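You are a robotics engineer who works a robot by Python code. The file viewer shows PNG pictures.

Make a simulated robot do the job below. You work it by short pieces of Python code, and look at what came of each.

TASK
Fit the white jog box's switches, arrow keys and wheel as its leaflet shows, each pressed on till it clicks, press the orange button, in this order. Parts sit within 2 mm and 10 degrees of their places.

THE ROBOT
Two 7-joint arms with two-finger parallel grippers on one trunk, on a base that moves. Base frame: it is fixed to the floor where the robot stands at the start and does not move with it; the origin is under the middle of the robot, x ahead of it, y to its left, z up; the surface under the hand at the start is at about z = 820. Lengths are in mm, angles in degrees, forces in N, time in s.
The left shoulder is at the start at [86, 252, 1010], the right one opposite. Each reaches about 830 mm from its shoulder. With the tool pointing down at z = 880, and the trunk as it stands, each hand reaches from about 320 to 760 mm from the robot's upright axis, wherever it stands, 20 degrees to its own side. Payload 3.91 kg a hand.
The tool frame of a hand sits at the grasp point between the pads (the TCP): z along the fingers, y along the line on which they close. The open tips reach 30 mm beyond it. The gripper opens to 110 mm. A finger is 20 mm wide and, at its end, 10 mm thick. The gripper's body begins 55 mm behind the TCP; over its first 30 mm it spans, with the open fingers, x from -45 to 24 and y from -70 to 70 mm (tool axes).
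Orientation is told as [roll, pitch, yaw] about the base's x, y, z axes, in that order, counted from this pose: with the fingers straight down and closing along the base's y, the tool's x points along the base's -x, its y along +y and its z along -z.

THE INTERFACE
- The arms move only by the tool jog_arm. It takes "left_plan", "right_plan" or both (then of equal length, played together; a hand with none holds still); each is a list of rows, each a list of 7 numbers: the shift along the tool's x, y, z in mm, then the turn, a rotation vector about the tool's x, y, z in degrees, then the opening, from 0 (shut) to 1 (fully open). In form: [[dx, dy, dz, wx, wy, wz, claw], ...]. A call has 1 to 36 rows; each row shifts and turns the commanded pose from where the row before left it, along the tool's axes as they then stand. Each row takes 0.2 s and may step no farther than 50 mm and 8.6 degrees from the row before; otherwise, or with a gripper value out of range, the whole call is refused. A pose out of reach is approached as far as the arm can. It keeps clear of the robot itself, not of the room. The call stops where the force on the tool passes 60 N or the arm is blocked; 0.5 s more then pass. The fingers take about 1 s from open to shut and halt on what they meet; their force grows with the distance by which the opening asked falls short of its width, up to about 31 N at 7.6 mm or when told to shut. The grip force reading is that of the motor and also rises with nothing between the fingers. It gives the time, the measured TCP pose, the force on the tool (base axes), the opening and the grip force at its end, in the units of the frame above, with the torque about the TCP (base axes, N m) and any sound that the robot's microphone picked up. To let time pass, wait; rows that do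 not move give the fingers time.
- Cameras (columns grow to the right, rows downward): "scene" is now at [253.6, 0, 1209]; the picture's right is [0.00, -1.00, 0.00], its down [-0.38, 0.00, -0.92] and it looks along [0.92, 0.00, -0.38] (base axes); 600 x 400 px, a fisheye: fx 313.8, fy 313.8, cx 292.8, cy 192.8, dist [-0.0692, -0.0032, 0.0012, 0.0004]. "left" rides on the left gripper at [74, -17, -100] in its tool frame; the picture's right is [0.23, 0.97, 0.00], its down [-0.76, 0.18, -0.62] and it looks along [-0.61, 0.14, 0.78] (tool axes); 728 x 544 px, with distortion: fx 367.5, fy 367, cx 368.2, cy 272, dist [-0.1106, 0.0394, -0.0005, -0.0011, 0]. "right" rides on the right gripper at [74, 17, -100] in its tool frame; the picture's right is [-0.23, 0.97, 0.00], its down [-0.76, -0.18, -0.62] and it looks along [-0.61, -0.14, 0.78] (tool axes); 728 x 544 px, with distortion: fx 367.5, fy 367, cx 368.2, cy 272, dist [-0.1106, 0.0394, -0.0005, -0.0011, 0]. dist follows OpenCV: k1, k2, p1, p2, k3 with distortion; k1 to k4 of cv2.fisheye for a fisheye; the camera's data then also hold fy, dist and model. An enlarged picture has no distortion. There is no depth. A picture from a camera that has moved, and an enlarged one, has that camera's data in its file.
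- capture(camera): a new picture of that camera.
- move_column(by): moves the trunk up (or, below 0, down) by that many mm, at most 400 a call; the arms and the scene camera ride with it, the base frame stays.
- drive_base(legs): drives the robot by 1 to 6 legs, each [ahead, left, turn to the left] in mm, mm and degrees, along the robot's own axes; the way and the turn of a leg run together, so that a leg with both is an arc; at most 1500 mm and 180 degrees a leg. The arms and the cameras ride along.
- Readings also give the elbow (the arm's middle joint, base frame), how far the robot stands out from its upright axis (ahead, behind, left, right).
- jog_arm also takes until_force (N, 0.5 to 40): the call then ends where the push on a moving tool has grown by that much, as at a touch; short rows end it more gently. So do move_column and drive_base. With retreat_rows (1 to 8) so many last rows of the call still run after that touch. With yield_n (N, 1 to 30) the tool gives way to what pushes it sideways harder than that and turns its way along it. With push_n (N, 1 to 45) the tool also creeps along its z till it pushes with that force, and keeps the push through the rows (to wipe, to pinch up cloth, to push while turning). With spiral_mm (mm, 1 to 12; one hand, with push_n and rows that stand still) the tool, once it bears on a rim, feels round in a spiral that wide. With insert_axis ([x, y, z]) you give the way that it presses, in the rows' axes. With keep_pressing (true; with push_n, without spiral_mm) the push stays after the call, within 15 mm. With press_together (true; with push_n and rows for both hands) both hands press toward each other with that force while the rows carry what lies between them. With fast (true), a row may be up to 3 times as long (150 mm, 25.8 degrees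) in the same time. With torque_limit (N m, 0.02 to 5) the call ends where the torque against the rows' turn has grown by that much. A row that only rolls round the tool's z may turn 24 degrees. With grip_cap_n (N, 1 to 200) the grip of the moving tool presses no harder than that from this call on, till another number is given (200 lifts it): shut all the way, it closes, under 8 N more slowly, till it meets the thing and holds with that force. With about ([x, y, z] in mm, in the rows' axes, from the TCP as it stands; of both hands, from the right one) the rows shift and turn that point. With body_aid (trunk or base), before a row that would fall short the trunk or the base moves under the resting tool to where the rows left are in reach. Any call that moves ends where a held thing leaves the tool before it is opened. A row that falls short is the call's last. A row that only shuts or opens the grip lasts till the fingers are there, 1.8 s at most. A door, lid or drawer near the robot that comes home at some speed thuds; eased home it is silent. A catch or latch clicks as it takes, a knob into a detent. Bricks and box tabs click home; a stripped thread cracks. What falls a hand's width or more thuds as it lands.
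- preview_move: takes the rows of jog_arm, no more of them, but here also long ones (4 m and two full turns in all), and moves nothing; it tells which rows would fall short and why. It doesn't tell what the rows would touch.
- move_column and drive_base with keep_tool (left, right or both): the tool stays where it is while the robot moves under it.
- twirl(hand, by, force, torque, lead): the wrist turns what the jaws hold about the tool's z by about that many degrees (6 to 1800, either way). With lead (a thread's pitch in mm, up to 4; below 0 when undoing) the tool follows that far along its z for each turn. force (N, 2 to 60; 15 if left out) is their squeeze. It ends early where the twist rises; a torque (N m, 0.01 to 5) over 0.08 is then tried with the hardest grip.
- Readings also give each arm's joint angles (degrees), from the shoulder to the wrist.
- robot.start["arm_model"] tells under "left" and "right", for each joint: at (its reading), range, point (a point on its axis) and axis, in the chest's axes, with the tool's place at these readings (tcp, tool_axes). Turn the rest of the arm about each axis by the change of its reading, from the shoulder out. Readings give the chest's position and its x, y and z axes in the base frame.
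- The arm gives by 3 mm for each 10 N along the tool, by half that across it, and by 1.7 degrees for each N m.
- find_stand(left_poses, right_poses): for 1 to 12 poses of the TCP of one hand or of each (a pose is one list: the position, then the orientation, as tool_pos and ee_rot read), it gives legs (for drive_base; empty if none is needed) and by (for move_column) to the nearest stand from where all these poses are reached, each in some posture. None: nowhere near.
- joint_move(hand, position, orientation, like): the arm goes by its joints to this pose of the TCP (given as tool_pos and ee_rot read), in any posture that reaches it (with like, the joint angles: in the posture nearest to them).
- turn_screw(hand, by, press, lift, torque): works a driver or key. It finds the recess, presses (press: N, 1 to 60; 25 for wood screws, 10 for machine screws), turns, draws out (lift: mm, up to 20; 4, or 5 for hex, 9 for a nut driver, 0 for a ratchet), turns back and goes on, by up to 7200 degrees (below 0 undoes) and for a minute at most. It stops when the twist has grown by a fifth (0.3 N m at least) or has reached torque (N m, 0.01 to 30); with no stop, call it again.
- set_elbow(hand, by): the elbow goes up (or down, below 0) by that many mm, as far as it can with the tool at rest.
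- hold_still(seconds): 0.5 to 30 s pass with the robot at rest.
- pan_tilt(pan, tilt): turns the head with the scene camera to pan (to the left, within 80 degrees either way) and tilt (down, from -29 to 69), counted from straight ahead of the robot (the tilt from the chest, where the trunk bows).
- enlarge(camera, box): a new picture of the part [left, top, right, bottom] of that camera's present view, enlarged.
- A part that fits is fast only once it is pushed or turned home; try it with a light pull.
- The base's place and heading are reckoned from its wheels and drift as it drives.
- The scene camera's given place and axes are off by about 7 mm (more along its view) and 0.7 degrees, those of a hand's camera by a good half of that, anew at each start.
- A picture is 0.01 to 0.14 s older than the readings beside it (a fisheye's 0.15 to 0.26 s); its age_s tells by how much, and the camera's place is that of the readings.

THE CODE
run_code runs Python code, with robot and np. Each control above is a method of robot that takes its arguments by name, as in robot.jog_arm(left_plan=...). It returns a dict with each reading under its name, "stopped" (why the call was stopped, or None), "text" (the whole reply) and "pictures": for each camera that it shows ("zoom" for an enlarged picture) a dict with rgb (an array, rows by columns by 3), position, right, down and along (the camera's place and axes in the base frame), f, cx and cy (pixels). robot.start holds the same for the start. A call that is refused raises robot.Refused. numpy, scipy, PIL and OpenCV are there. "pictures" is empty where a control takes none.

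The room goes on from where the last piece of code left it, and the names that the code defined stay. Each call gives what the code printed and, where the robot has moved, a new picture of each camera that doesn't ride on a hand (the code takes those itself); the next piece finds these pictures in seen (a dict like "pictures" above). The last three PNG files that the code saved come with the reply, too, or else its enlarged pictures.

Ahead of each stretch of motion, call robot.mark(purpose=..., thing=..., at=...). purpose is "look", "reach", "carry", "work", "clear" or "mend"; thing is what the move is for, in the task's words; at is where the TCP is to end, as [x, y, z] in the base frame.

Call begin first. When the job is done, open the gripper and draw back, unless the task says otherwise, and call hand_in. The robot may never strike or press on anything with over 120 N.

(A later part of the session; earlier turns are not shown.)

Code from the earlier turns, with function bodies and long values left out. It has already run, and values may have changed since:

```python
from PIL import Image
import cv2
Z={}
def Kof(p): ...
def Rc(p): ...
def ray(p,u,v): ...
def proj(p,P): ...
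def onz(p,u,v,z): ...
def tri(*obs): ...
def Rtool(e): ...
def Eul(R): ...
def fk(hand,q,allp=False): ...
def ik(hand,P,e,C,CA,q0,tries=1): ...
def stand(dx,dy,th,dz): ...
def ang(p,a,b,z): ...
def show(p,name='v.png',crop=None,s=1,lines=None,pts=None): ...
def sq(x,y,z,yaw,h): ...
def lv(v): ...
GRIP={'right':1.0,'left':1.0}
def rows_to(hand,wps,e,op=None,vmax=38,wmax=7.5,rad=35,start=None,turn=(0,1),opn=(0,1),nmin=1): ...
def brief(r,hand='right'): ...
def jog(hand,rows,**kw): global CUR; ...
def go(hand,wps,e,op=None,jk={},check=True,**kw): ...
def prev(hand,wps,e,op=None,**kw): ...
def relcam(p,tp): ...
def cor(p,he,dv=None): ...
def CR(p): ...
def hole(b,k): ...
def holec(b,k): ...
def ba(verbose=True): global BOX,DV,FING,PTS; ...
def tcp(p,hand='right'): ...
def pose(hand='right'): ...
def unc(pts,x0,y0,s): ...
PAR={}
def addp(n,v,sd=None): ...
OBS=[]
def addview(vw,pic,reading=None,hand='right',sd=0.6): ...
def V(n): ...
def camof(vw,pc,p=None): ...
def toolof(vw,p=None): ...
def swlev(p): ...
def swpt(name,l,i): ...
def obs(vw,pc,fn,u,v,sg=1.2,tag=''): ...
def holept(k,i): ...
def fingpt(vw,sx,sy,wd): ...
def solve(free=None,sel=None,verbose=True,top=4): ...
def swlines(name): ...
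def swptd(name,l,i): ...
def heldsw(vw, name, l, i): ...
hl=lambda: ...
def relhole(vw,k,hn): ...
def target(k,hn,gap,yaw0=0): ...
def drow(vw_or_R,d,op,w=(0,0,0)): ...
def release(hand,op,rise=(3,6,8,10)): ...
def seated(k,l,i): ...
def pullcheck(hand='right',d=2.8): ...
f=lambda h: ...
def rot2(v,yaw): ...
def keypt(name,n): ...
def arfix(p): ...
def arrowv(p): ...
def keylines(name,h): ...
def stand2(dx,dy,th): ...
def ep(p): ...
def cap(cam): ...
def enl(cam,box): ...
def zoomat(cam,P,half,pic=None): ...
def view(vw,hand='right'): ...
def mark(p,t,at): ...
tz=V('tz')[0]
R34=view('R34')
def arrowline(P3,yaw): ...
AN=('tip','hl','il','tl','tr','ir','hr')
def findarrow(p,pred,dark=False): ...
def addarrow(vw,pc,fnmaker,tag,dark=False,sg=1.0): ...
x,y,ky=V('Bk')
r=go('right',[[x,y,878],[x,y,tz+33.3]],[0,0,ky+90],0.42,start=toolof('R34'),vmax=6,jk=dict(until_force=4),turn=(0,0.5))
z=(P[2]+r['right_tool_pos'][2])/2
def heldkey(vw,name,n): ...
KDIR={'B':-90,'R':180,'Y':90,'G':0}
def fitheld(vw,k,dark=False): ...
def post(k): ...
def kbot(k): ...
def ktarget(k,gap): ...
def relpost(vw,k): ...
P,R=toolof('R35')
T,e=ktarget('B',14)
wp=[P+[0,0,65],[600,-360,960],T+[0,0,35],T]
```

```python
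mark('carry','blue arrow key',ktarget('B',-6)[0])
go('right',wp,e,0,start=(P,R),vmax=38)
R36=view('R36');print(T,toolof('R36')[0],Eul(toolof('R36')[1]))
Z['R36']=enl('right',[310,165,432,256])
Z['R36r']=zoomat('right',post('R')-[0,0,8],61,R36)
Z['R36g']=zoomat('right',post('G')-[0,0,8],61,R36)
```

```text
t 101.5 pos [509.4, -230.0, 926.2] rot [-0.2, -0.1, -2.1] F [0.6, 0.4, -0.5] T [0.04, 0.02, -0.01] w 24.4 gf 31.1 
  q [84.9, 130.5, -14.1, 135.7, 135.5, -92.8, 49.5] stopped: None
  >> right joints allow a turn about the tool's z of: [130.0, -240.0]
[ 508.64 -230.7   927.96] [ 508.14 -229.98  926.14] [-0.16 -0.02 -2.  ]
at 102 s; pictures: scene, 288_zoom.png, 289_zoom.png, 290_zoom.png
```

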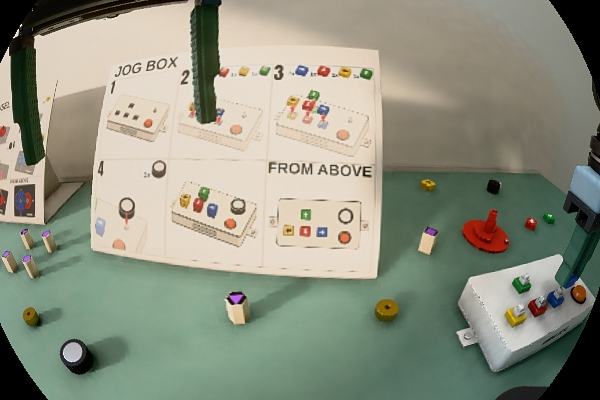

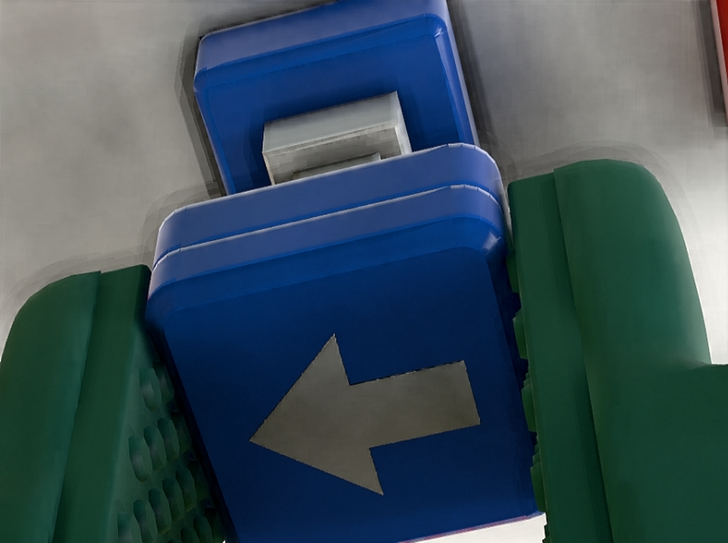

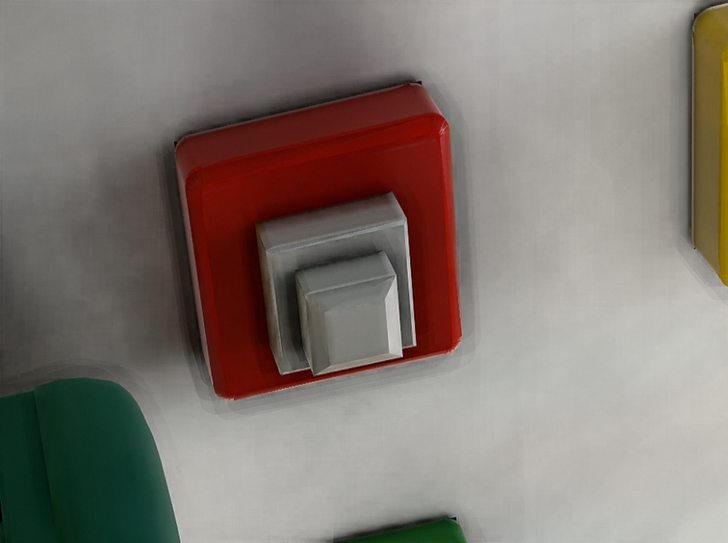

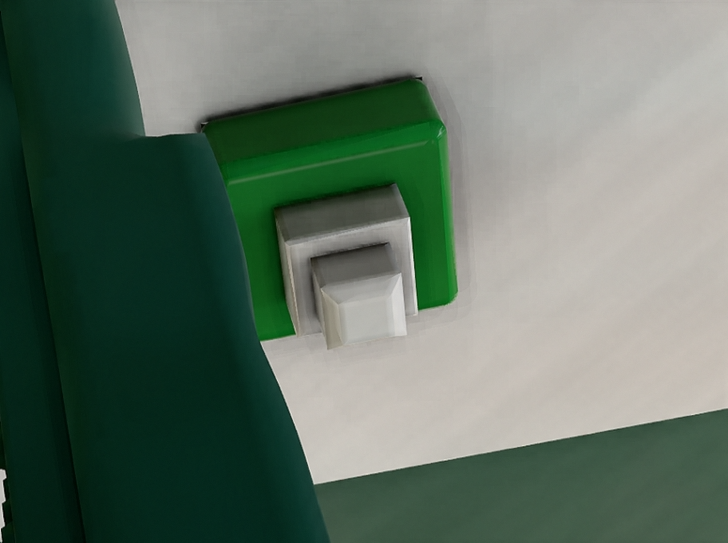

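```python
def sobs(vw,pc,k,pts,sg=1.5):
    for l,i,u,v in pts:
        if l=='h':obs(vw,pc,holept(k,i),u,v,sg,k+str(i))
        else:obs(vw,pc,seated(k,l,i),u,v,sg,'s%s%d%d'%(k,l,i))
def reheld(vw0,vw,k,dark=False):
    OBS[:]=[o for o in OBS if not(o[0]==vw0 and o[6].startswith('hk'))]
    addarrow(vw,vw,lambda n:heldkey(vw,'hk'+k,n),'hk'+k,dark)
reheld('R35','R36','B')
sobs('R36','R36','B',[(3,2,264,123),(3,1,397,91),(4,2,262,153),(4,1,397,123),(5,1,378,153)])
sobs('R36','R36r','R',[('h',2,175,139),('h',1,421,81),(3,2,256,224),(3,1,392,192),(4,2,265,251),(4,1,407,220),(4,0,416,345),(4,3,279,374),(5,2,295,271),(5,1,383,251),(6,2,304,295),(6,1,396,274),(6,0,402,356),(6,3,314,376),(7,2,324,310),(7,1,385,297)])
sobs('R36','R36g','G',[('h',2,202,123),('h',1,421,77),(3,2,275,210),(3,1,396,183),(4,2,285,242),(4,1,410,216),(4,0,417,314),(5,2,311,258),(5,1,387,242),(6,2,321,289),(6,1,401,272),(6,0,405,334),(6,3,328,350)])
solve(verbose=['heright','box','tz','ar','kh','hkB','dvR36','seat','sw'])
print(relpost('R36','B'))
T,e=ktarget('B',2.5)
go('right',[T],e,0,start=toolof('R36'),vmax=4,jk=dict(until_force=3))
R37=view('R37');print(T,toolof('R37')[0])
Z['R37']=enl('right',[310,150,432,241])
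Z['R37r']=zoomat('right',post('R')-[0,0,8],61,R37)
Z['S37']=zoomat('scene',post('B'),25)
```

```text
hkB shift [0.32 2.41] err 0.18
heright [ 0.07 -0.56  0.63  0.64 -0.49 -6.5 ] sd [0.06 0.05 0.05 0.16 0.26 0.42]
box [ 510.12 -188.89  859.58   -1.68   10.14   41.92] sd [0.31 0.22 0.44 0.07 0.02 0.08]
tz [820.04] sd [0.49]
sw [ 9.01  5.46  3.44  2.27 15.91 21.63 26.53 27.71] sd [0.03 0.01 0.01 0.02 0.08 0.08 0.09 0.1 ]
seat [6.85] sd [0.13]
ar [ 7.96  0.03  6.8   2.64 -8.  ] sd [0.03 0.03 0.03 0.02 5.  ]
kh [12.24] sd [0.55]
hkB [ -0.72  -0.16  21.57 -89.48] sd [0.38 0.11 0.59 0.26]
dvR36 [ 0.   -0.03 -0.04  0.79  0.21  0.36] sd [0.07 0.07 0.06 0.28 0.28 0.29]
rms 0.92 [('R5', 'B63', np.float64(4.0)), ('R17d', 'sB52', np.float64(3.5)), ('R22', 'hY51', np.float64(3.0)), ('R5', 'B31', np.float64(2.9))]
(array([ -1.11,  -0.66, -12.23]), array([-0.16, -0.05, -0.12]))
t 102.6 pos [508.3, -232.1, 916.6] rot [-0.1, 0.0, -1.9] F [-0.6, 0.7, -0.2] T [-0.04, 0.0, 0.01] w 24.4 gf 30.8 
  q [85.7, 130.2, -16.0, 137.0, 134.3, -91.7, 49.7] stopped: None
  >> right joints allow a turn about the tool's z of: [130.0, -240.0]
[ 508.21 -230.62  916.75] [ 506.94 -231.74  916.63]
at 103 s; pictures: scene, 294_zoom.png, 295_zoom.png, 297_zoom.png
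```

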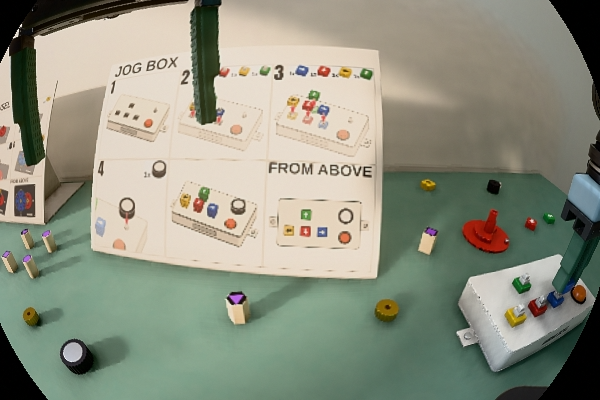

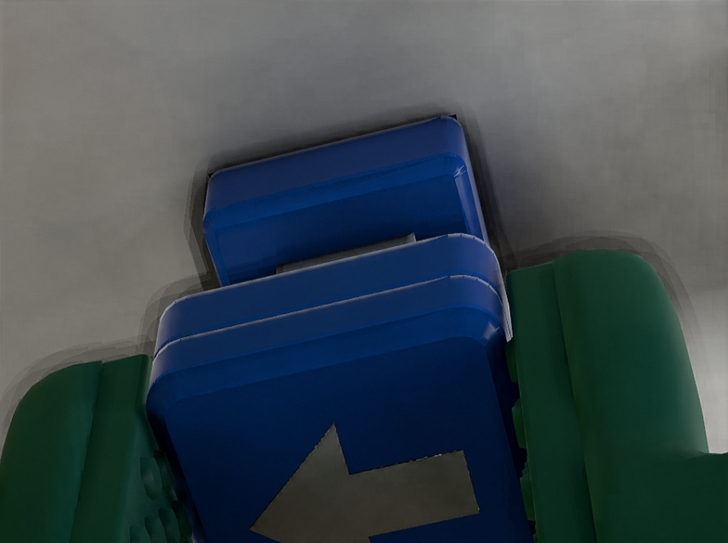

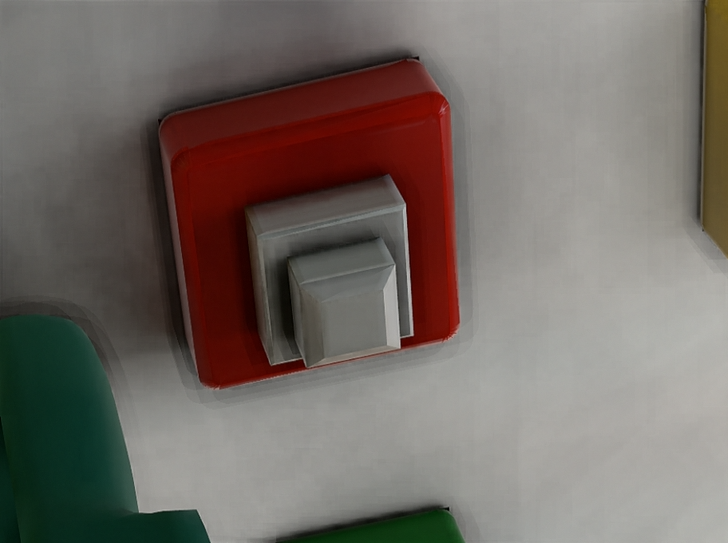

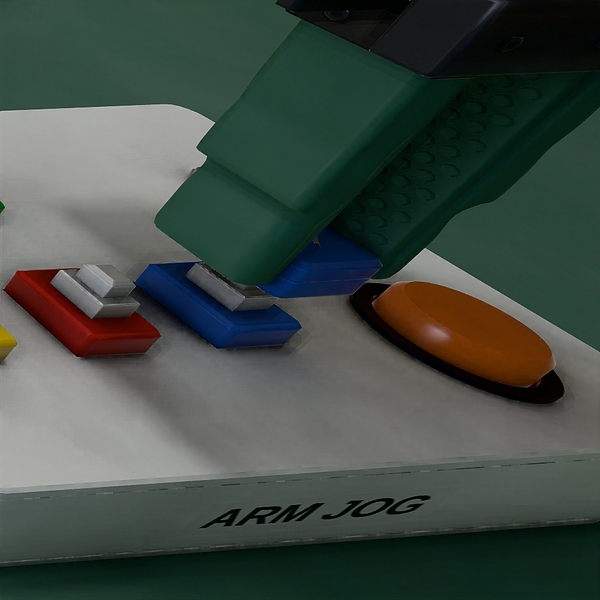

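```python
sobs('R37','R37','B',[('h',2,208,173),('h',1,456,114),(3,2,277,268),(3,1,414,232)])
sobs('R37','R37r','R',[('h',2,158,119),('h',1,419,57),(3,2,245,209),(3,1,389,174),(4,2,255,237),(4,1,405,205),(4,0,413,335),(4,3,270,365),(5,2,288,259),(5,1,381,237),(6,2,298,284),(6,1,395,263),(6,0,400,348),(6,3,307,368),(7,2,319,300),(7,1,383,288)])
sobs('R37','R37r','G',[('h',1,449,508)])
solve(['dvR37'],lambda o:o[0]=='R37')
print(relpost('R37','B'))
P,R=toolof('R37');h=V('hkB');cen=P+R@kbot('B');yw=Eul(R)[2]+h[3]
show(camof('R37','R37'),'a.png',lines=[sq(*cen,yw,12.1),sq(*(cen+[0,0,V('kh')[0]]),yw,11)])
```

```text
dvR37 [ 0.02 -0.05  0.01  1.97  0.29  0.12] sd [0.07 0.08 0.06 0.23 0.21 0.21]
rms 1.09 [('R37r', 'sR52', np.float64(2.1)), ('R37', 'sB32', np.float64(1.9)), ('R37r', 'sR32', np.float64(1.9)), ('R37r', 'sR72', np.float64(1.8))]
(array([-0.96,  0.58, -2.59]), array([-0.16,  0.1 , -0.07]))
at 103 s; pictures: a.png
```

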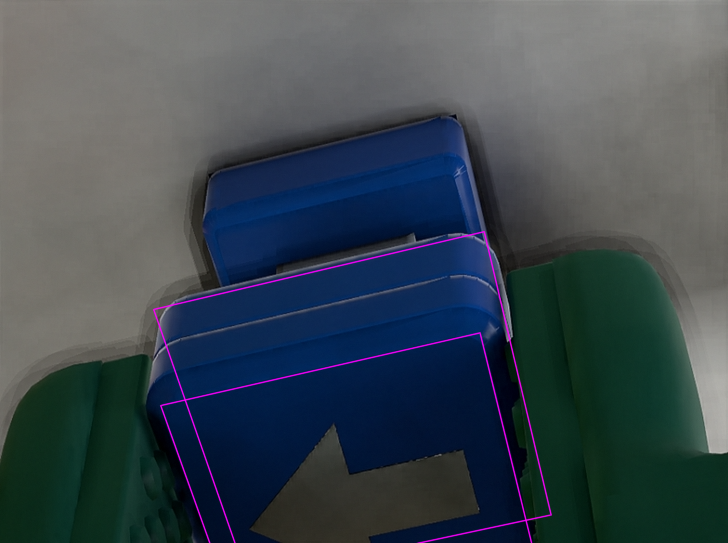

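```python
def presskey(vw,k,name,gain=(0.85,1.0),n=20):
    d,e=relpost(vw,k);c=np.array([d[0]*gain[0],d[1]*gain[1],0]);print('corr',c,'gap',-d[2])
    assert np.linalg.norm(c)<2.2
    mark('work',name,ktarget(k,-9.7)[0]);g=-d[2]+0.3
    jog('right',[drow(vw,c*0.7+[0,0,-g*0.25],0),drow(vw,c*0.3+[0,0,-g*0.35],0),drow(vw,[0,0,-g*0.4],0)],until_force=5)
    r=jog('right',[[0,0,0,0,0,0,0]]*3,push_n=n,spiral_mm=2)
    print('now',pose()[0],'expected',ktarget(k,-9.7)[0]);return r
presskey('R37','B','blue arrow key')
R38=view('R38');Z['R38']=enl('right',[305,150,435,247]);Z['S38']=zoomat('scene',post('B'),25)
```

```text
corr [-0.82  0.58  0.  ] gap 2.592141562760503
t 103.6 pos [506.4, -231.7, 913.9] rot [-0.1, -0.1, -1.9] F [0.0, 0.2, 0.3] T [0.0, 0.0, 0.03] w 24.4 gf 31.0 
  q [86.1, 130.3, -16.5, 137.7, 134.1, -91.4, 49.9] stopped: None
  >> right joints allow a turn about the tool's z of: [130.0, -240.0]
t 121.2 pos [508.2, -230.1, 905.9] rot [-0.1, -0.4, -1.6] F [4.5, -0.4, 8.3] T [0.0, -0.2, 0.0] w 24.4 gf 31.2 
  q [86.8, 130.3, -18.3, 139.0, 132.8, -90.0, 49.6] stopped: None
  >> left_mean force: [-0.07, 0.02, -0.05]
  >> right_mean force: [1.56, -0.87, 7.57]
  >> right joints allow a turn about the tool's z of: [130.0, -240.0]
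  >> the right tool went since the first touch: [-0.5, -0.2, -1.0]
  >> heard: snap, pop
now [ 506.78 -231.23  905.16] expected [ 508.21 -230.62  904.55]
at 121 s; pictures: scene, 303_zoom.png, 305_zoom.png
```

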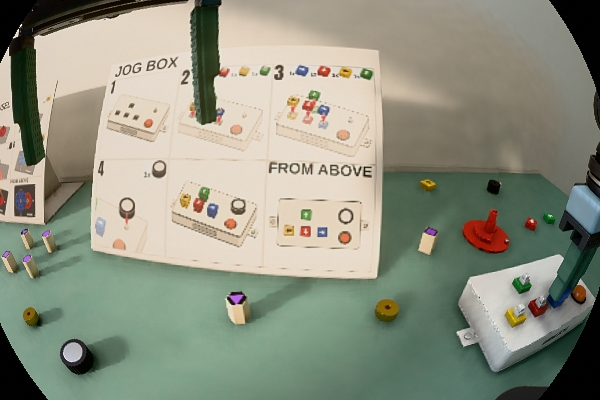

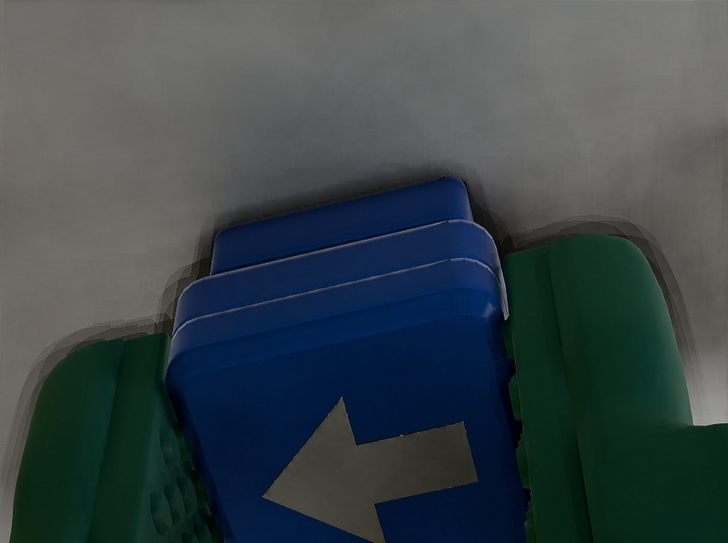

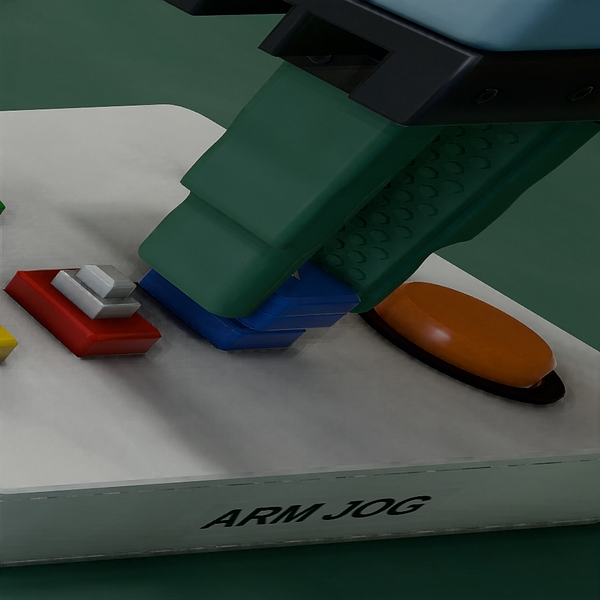

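```python
mark('work','blue arrow key',ktarget('B',-6)[0])
r=jog('right',[drow('R38',[0.5,0,1.8],0),drow('R38',[0.2,0,2.0],0),[0,0,0,0,0,0,0],[0,0,0,0,0,0,0]])
print(pose()[0])
r=jog('right',[[0,0,-0.5,0,0,0,0]]*10,until_force=3)
R39=view('R39');print(toolof('R39')[0]);Z['R39']=enl('right',[305,150,435,247]);Z['S39']=zoomat('scene',post('B'),25)
```

```text
t 122.1 pos [507.1, -231.7, 905.6] rot [-0.3, -0.4, -2.0] F [4.4, -0.7, 1.4] T [-0.02, -0.21, 0.03] w 24.4 gf 31.0 
  q [86.7, 130.4, -18.0, 138.9, 133.1, -90.1, 50.0] stopped: None
  >> left_mean force: [-0.13, 0.01, -0.03]
  >> right_mean force: [3.32, -0.54, 0.94]
  >> right joints allow a turn about the tool's z of: [130.0, -240.0]
[ 505.19 -229.96  906.4 ]
t 124.8 pos [506.8, -231.8, 908.7] rot [0.0, -0.5, -2.1] F [3.1, -0.9, 0.3] T [-0.01, -0.18, -0.02] w 24.4 gf 31.2 
  q [86.7, 130.5, -17.5, 138.5, 133.5, -90.4, 49.8] stopped: stopped in row 10 (right hand): the force on the tool changed by as much as was asked; the commanded pose now lies on the row's line, as far along as the tool got
  >> right joints allow a turn about the tool's z of: [130.0, -240.0]
  >> stopped in row 10 (right hand): the force on the tool changed by as much as was asked; the commanded pose now lies on the row's line, as far along as the tool got
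[ 505.37 -231.51  909.39]
at 125 s; pictures: scene, 311_zoom.png, 313_zoom.png
```

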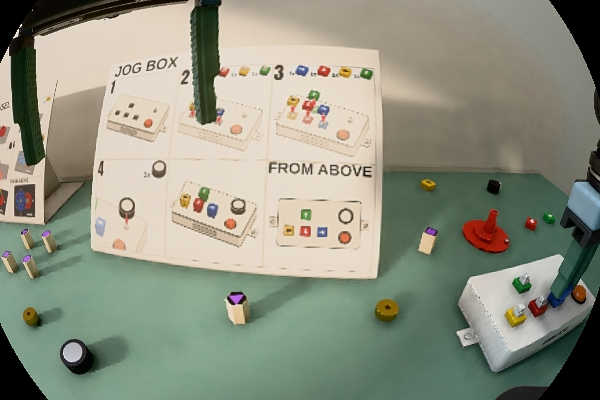

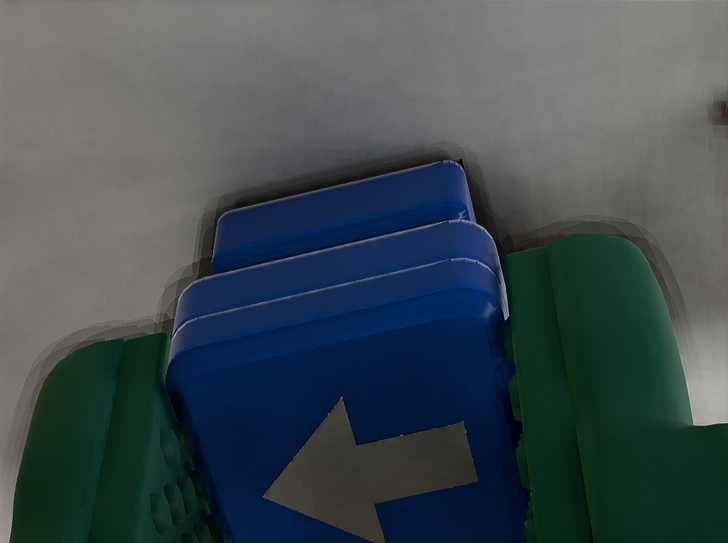

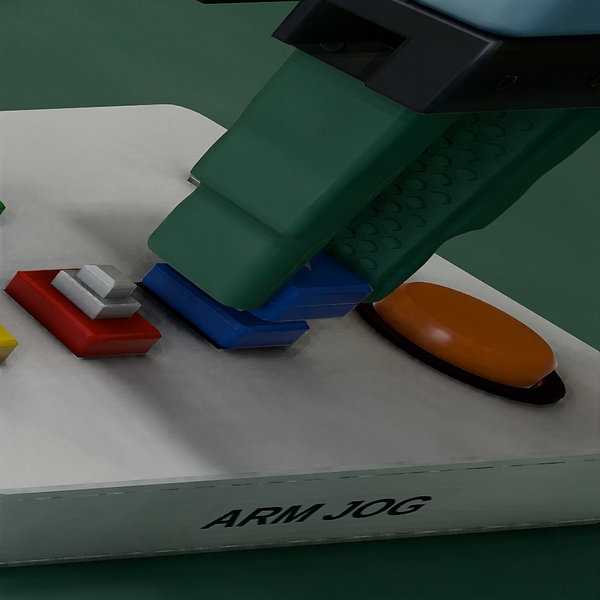

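```python
Z['R39k']=enl('right',[310,165,432,256])
Z['R39r']=zoomat('right',post('R')-[0,0,8],61,R39)
show(Z['S39'],'a.png',(100,220,400,400),3)
show(Z['R39r'],'b.png');show(Z['R39k'],'c.png')
```

```text
at 125 s; pictures: a.png, b.png, c.png
```

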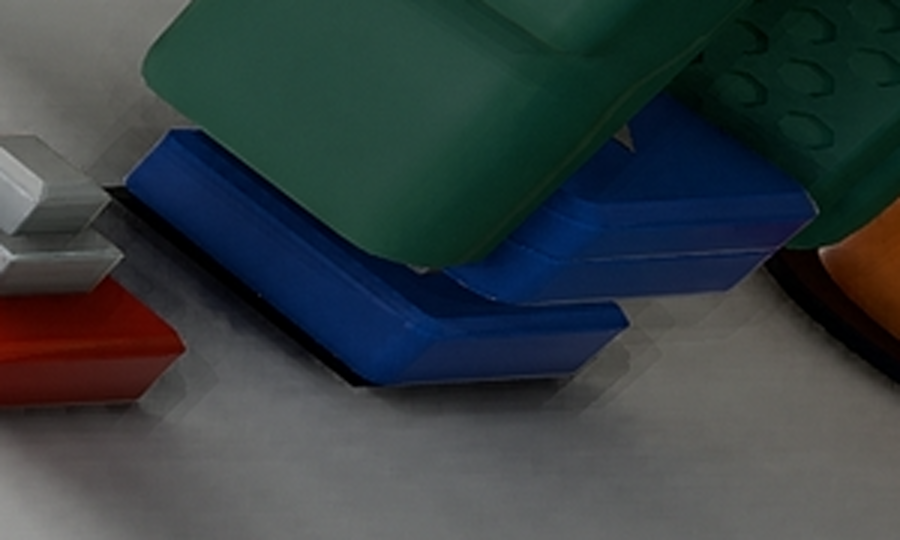

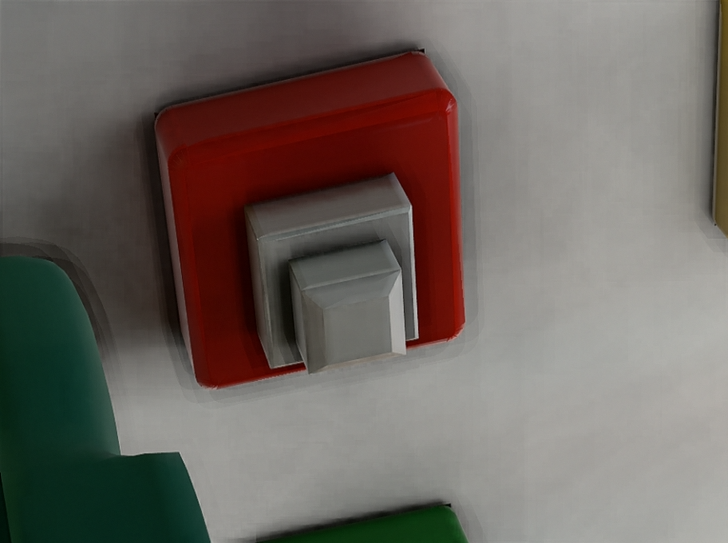

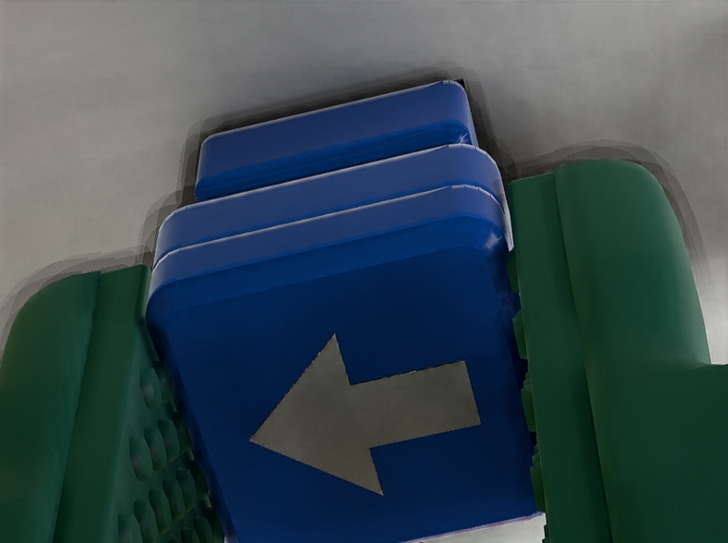

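```python
sobs('R39','R39r','R',[('h',2,154,112),('h',1,424,49),(3,2,244,208),(3,1,393,172),(4,2,257,239),(4,1,411,206),(4,0,419,338),(4,3,270,369),(5,2,289,263),(5,1,385,239),(6,2,301,291),(6,1,401,268),(6,0,406,353),(6,3,309,375),(7,2,323,308),(7,1,389,294)])
sobs('R39','R39r','G',[('h',1,451,504)]);sobs('R39','R39k','B',[('h',1,464,78)]);sobs('R39','R39r','Y',[('h',3,715,225)],3)
solve(['dvR39'],lambda o:o[0]=='R39')
print(relpost('R39','B'))
```

```text
dvR39 [ 0.02 -0.03 -0.01  1.62  0.27 -0.21] sd [0.07 0.07 0.07 0.25 0.2  0.3 ]
rms 1.09 [('R39r', 'sR52', np.float64(2.9)), ('R39r', 'sR32', np.float64(1.9)), ('R39r', 'sR71', np.float64(1.2)), ('R39r', 'sR63', np.float64(1.0))]
(array([0.66, 0.44, 4.33]), array([-0.13, -0.6 , -0.05]))
at 125 s; pictures: none, as the robot has not moved
```

```python
mark('mend','blue switch',toolof('R39')[0]+[1,0.5,7])
r=jog('right',[drow('R39',[1.2,0.5,0],0,[0,0.3,0])]+[drow('R39',[0,0,z_],0) for z_ in(1,1.2,1.4,1.4,1.2,0.8)],until_force=5)
R40=view('R40');print(toolof('R40')[0]);Z['R40']=enl('right',[305,140,435,237]);Z['S40']=zoomat('scene',post('B'),25)
Z['R40r']=zoomat('right',post('R')-[0,0,8],61,R40)
```

```text
t 126.4 pos [507.5, -230.4, 917.2] rot [-0.1, 0.3, -2.0] F [0.3, 0.4, 0.5] T [-0.01, -0.03, -0.04] w 24.4 gf 30.7 
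  q [85.6, 130.6, -15.9, 137.0, 134.8, -91.6, 49.5] stopped: None
  >> right joints allow a turn about the tool's z of: [130.0, -240.0]
[ 506.24 -230.25  917.37]
at 126 s; pictures: scene, 319_zoom.png, 321_zoom.png, 322_zoom.png
```

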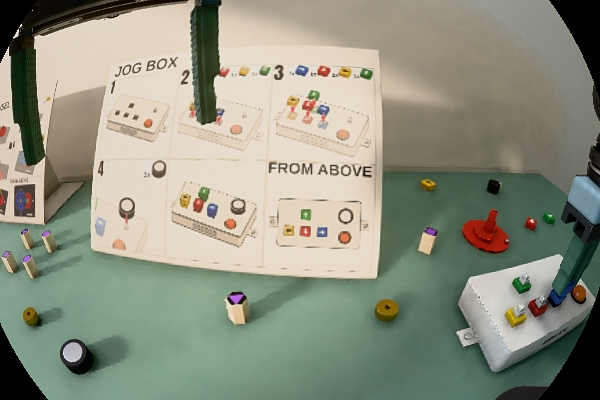

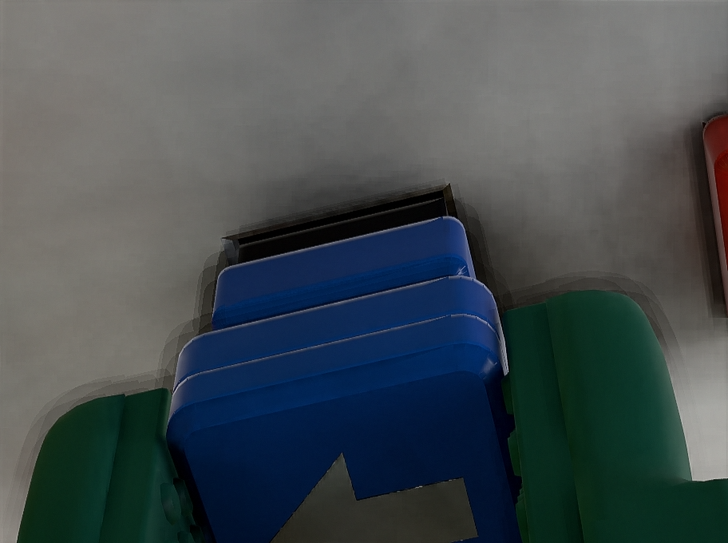

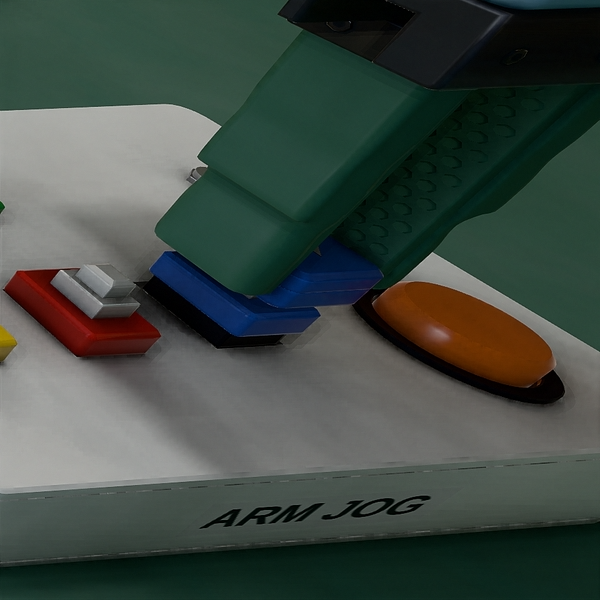

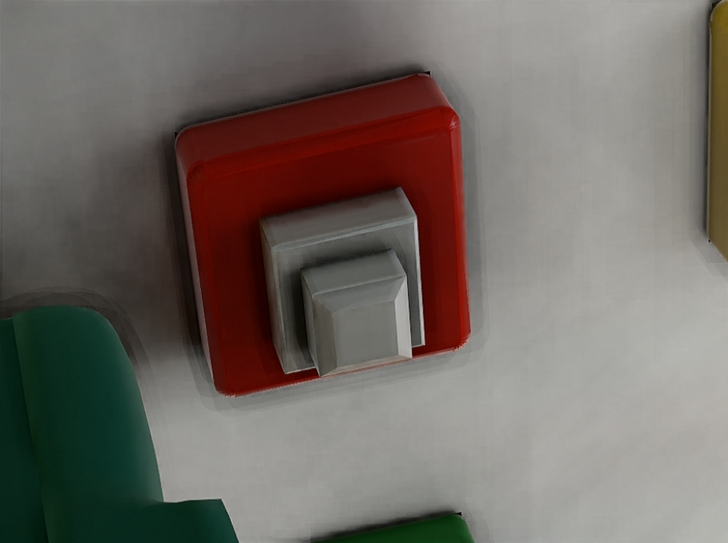

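```python
sobs('R40','R40r','R',[('h',2,174,132),('h',1,430,71),(3,2,260,221),(3,1,401,186),(4,2,271,249),(4,1,417,218),(4,0,425,344),(4,3,285,375),(5,1,393,250),(6,2,312,297),(6,1,406,274),(6,0,412,357),(6,3,321,377),(7,2,333,312),(7,1,395,300)])
sobs('R40','R40r','G',[('h',1,461,513)]);sobs('R40','R40','B',[('h',2,221,238),('h',1,450,183)])
solve(['dvR40'],lambda o:o[0]=='R40')
print(relpost('R40','B'))
P,R=toolof('R40');cen=P+R@kbot('B');zb=cen[2]-V('sw')[5];print('base bottom above rim',zb-V('box')[2])
show(camof('R40','R40'),'a.png',(190,160,490,310),3)
show(camof('R40','R40'),'b.png',(190,160,490,310),3,lines=[sq(*(cen+R@[0,0,V('sw')[5]]),-1.7,9.0),holec(V('box'),'B')])
```

```text
dvR40 [-0.   -0.04 -0.    0.98 -0.13 -0.24] sd [0.07 0.08 0.06 0.24 0.21 0.26]
rms 0.88 [('R40r', 'sR32', np.float64(1.9)), ('R40r', 'sR51', np.float64(1.9)), ('R40r', 'R2', np.float64(1.0)), ('R40r', 'sR61', np.float64(1.0))]
(array([ 0.73, -0.3 , -3.11]), array([-0.03,  0.24,  0.01]))
base bottom above rim 2.342800243086913
at 126 s; pictures: a.png, b.png
```

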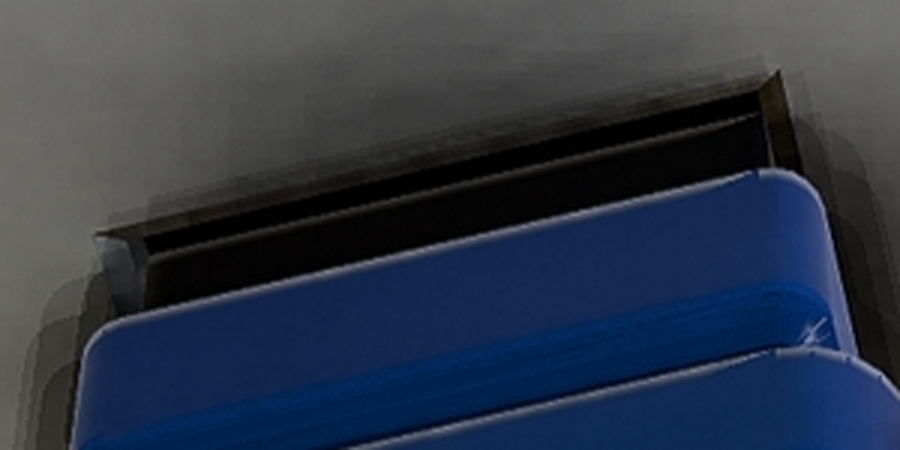

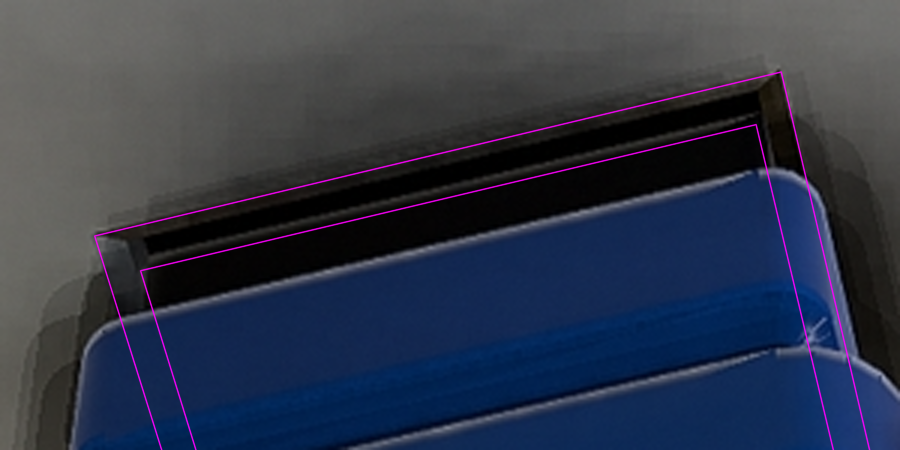

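```python
mark('mend','blue switch',ktarget('B',-9.7)[0])
r=jog('right',[drow('R40',d,0) for d in([0.9,-0.3,-0.4],[0.4,-0.1,-0.8],[0,0,-1.2],[0,0,-1.6],[0,0,-2],[0,0,-2],[0,0,-2],[0,0,-2],[0,0,-2],[0,0,-1.5])],until_force=5)
R41=view('R41');print(toolof('R41')[0]);Z['R41']=enl('right',[305,140,435,237]);Z['S41']=zoomat('scene',post('B'),25)
```

```text
t 129.0 pos [508.2, -232.4, 906.3] rot [-0.1, 0.2, -2.0] F [-0.6, -0.5, 0.6] T [0.02, 0.0, 0.02] w 24.4 gf 31.3 
  q [86.1, 130.1, -18.1, 138.4, 133.0, -90.1, 49.8] stopped: stopped in row 10 (right hand): the force on the tool changed by as much as was asked; the commanded pose now lies on the row's line, as far along as the tool got
  >> right joints allow a turn about the tool's z of: [130.0, -240.0]
  >> stopped in row 10 (right hand): the force on the tool changed by as much as was asked; the commanded pose now lies on the row's line, as far along as the tool got
[ 507.43 -231.57  906.28]
at 129 s; pictures: scene, 326_zoom.png, 328_zoom.png
```

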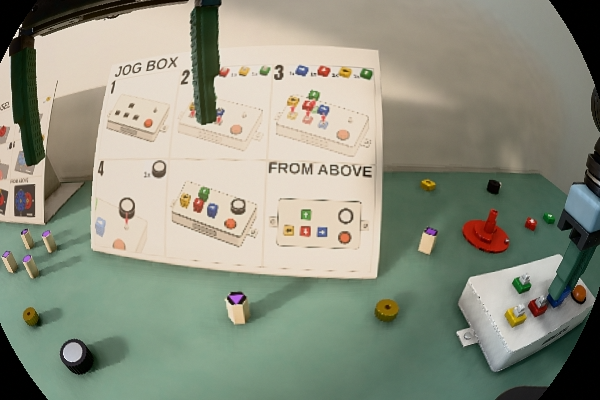

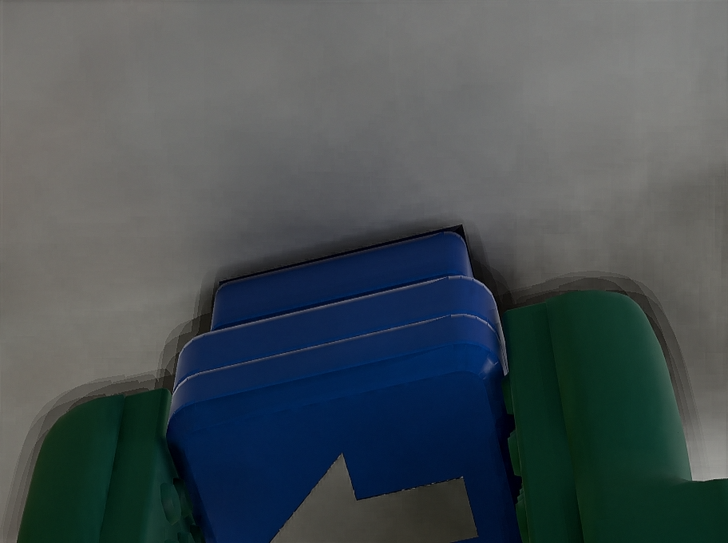

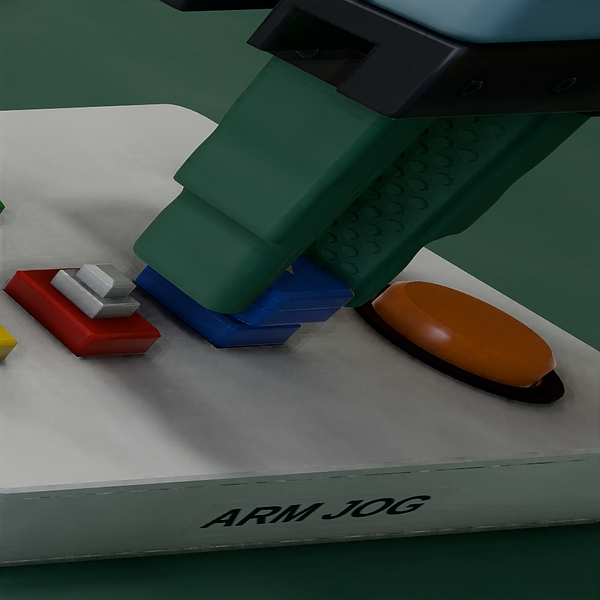

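```python
mark('work','blue arrow key',ktarget('B',-9.7)[0])
r=jog('right',[[0,0,0,0,0,0,0]]*5,push_n=20)
R42=view('R42');print(toolof('R42')[0]);Z['R42']=enl('right',[305,140,435,237]);Z['S42']=zoomat('scene',post('B'),25)
```

```text
t 130.2 pos [508.1, -232.3, 905.9] rot [-0.2, -0.1, -2.1] F [-2.0, -0.6, 17.7] T [-0.05, 0.02, 0.0] w 24.4 gf 31.0 
  q [86.2, 130.1, -18.3, 138.6, 132.7, -89.9, 49.9] stopped: None
  >> left_mean force: [-0.07, -0.08, 0.15]
  >> right_mean force: [-0.16, -0.78, 16.49]
  >> right joints allow a turn about the tool's z of: [130.0, -240.0]
[ 506.28 -231.64  905.71]
at 130 s; pictures: scene, 332_zoom.png, 334_zoom.png
```

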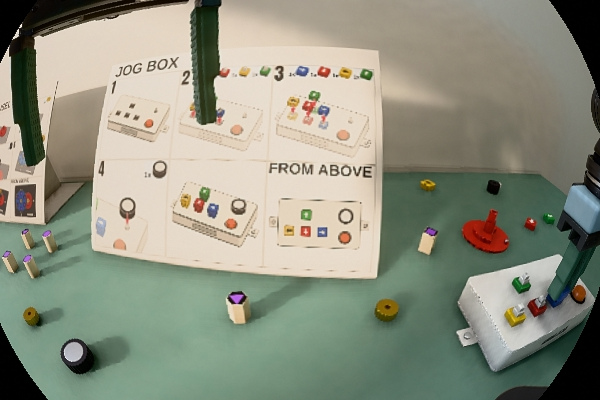

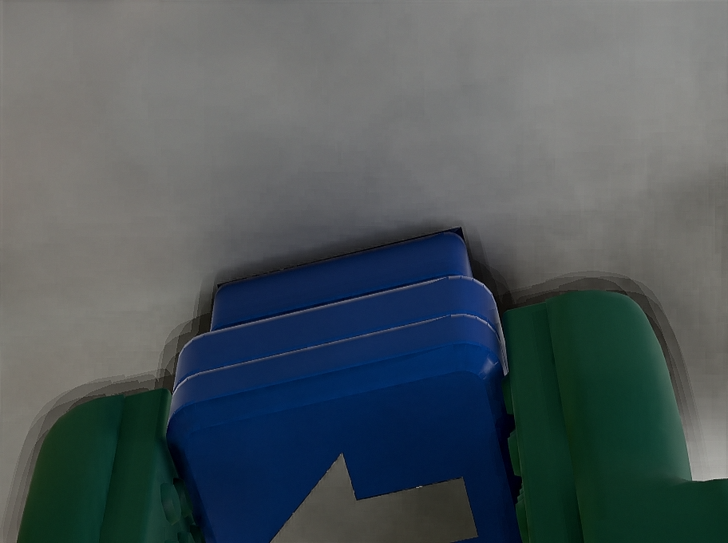

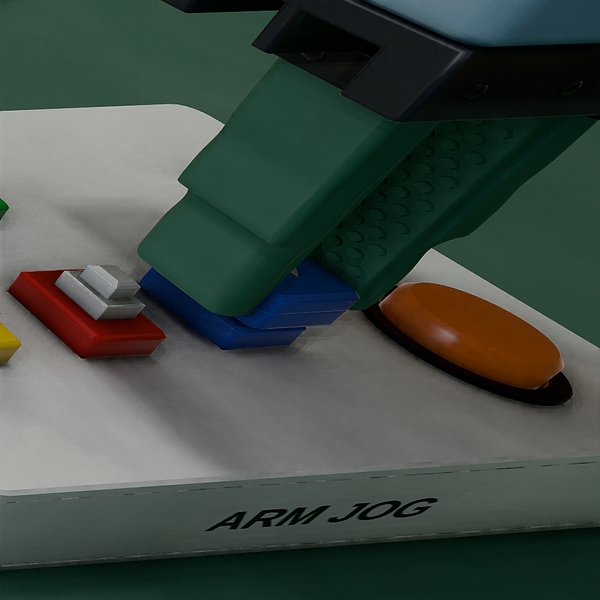

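```python
r=jog('right',[[0,0,0,0,0,0,0]]*5,push_n=28)
R43=view('R43');print(toolof('R43')[0]);Z['R43']=enl('right',[305,140,435,237]);Z['S43']=zoomat('scene',post('B'),25)
```

```text
t 131.4 pos [509.1, -230.8, 905.3] rot [-0.1, -0.2, -2.1] F [-1.2, -2.0, 28.8] T [-0.02, 0.04, 0.05] w 24.2 gf 30.5 
  q [86.3, 130.1, -18.4, 138.7, 132.6, -89.8, 49.9] stopped: None
  >> left_mean force: [0.01, 0.0, 0.32]
  >> right_mean force: [-0.7, -0.95, 26.76]
  >> right joints allow a turn about the tool's z of: [130.0, -240.0]
[ 507.43 -230.7   905.4 ]
at 131 s; pictures: scene, 338_zoom.png, 340_zoom.png
```

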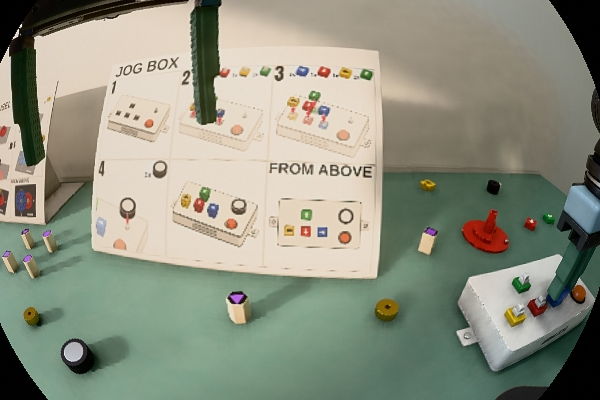

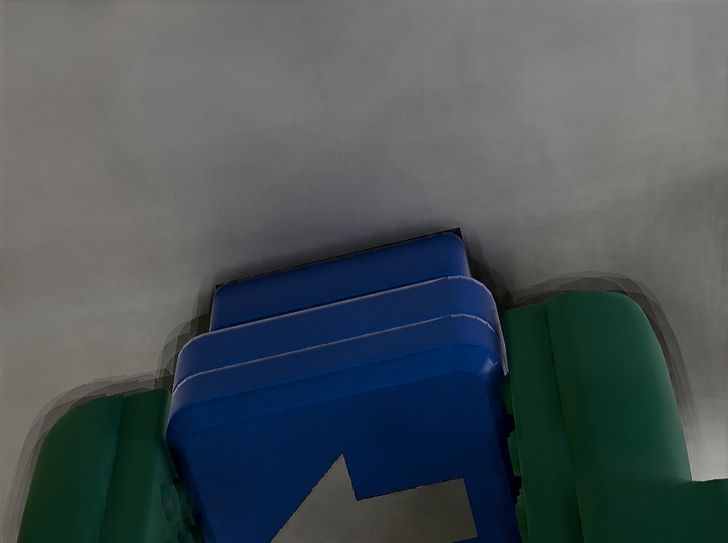

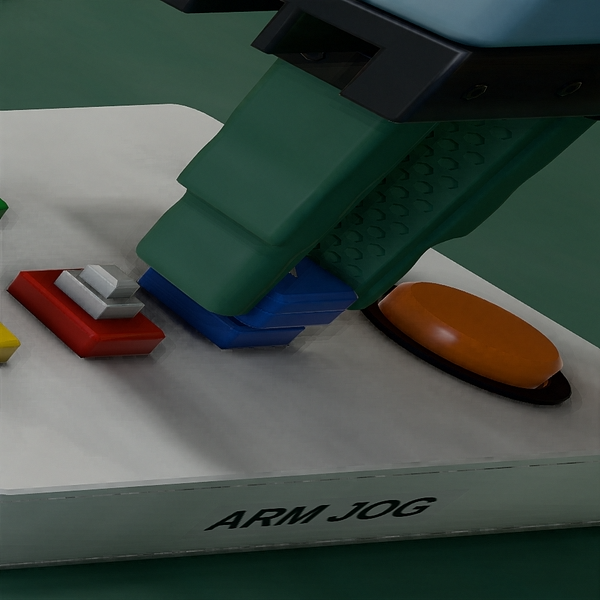

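```python
def tile(items,name,cols=2):
    ims=[cv2.resize(Z[k]['rgb'][c[1]:c[3],c[0]:c[2]],None,fx=s,fy=s,interpolation=cv2.INTER_CUBIC) for k,c,s in items]
    ims=[np.clip((im/255.)**0.6*255,0,255).astype(np.uint8) for im in ims]
    Image.fromarray(np.vstack([np.hstack(ims[i:i+cols]) for i in range(0,len(ims),cols)])).save(name)
tile([(k,(120,250,320,365),3.5) for k in('S37','S38','S41','S43')],'a.png')
tile([('R37',(190,90,490,220),2.5),('R38',(190,150,490,280),2.5),('R41',(190,200,490,330),2.5),('R43',(190,200,490,330),2.5),('R12',(190,200,490,330),2.5),('R24',(190,200,490,330),2.5)],'b.png')
```

```text
at 131 s; pictures: a.png, b.png
```

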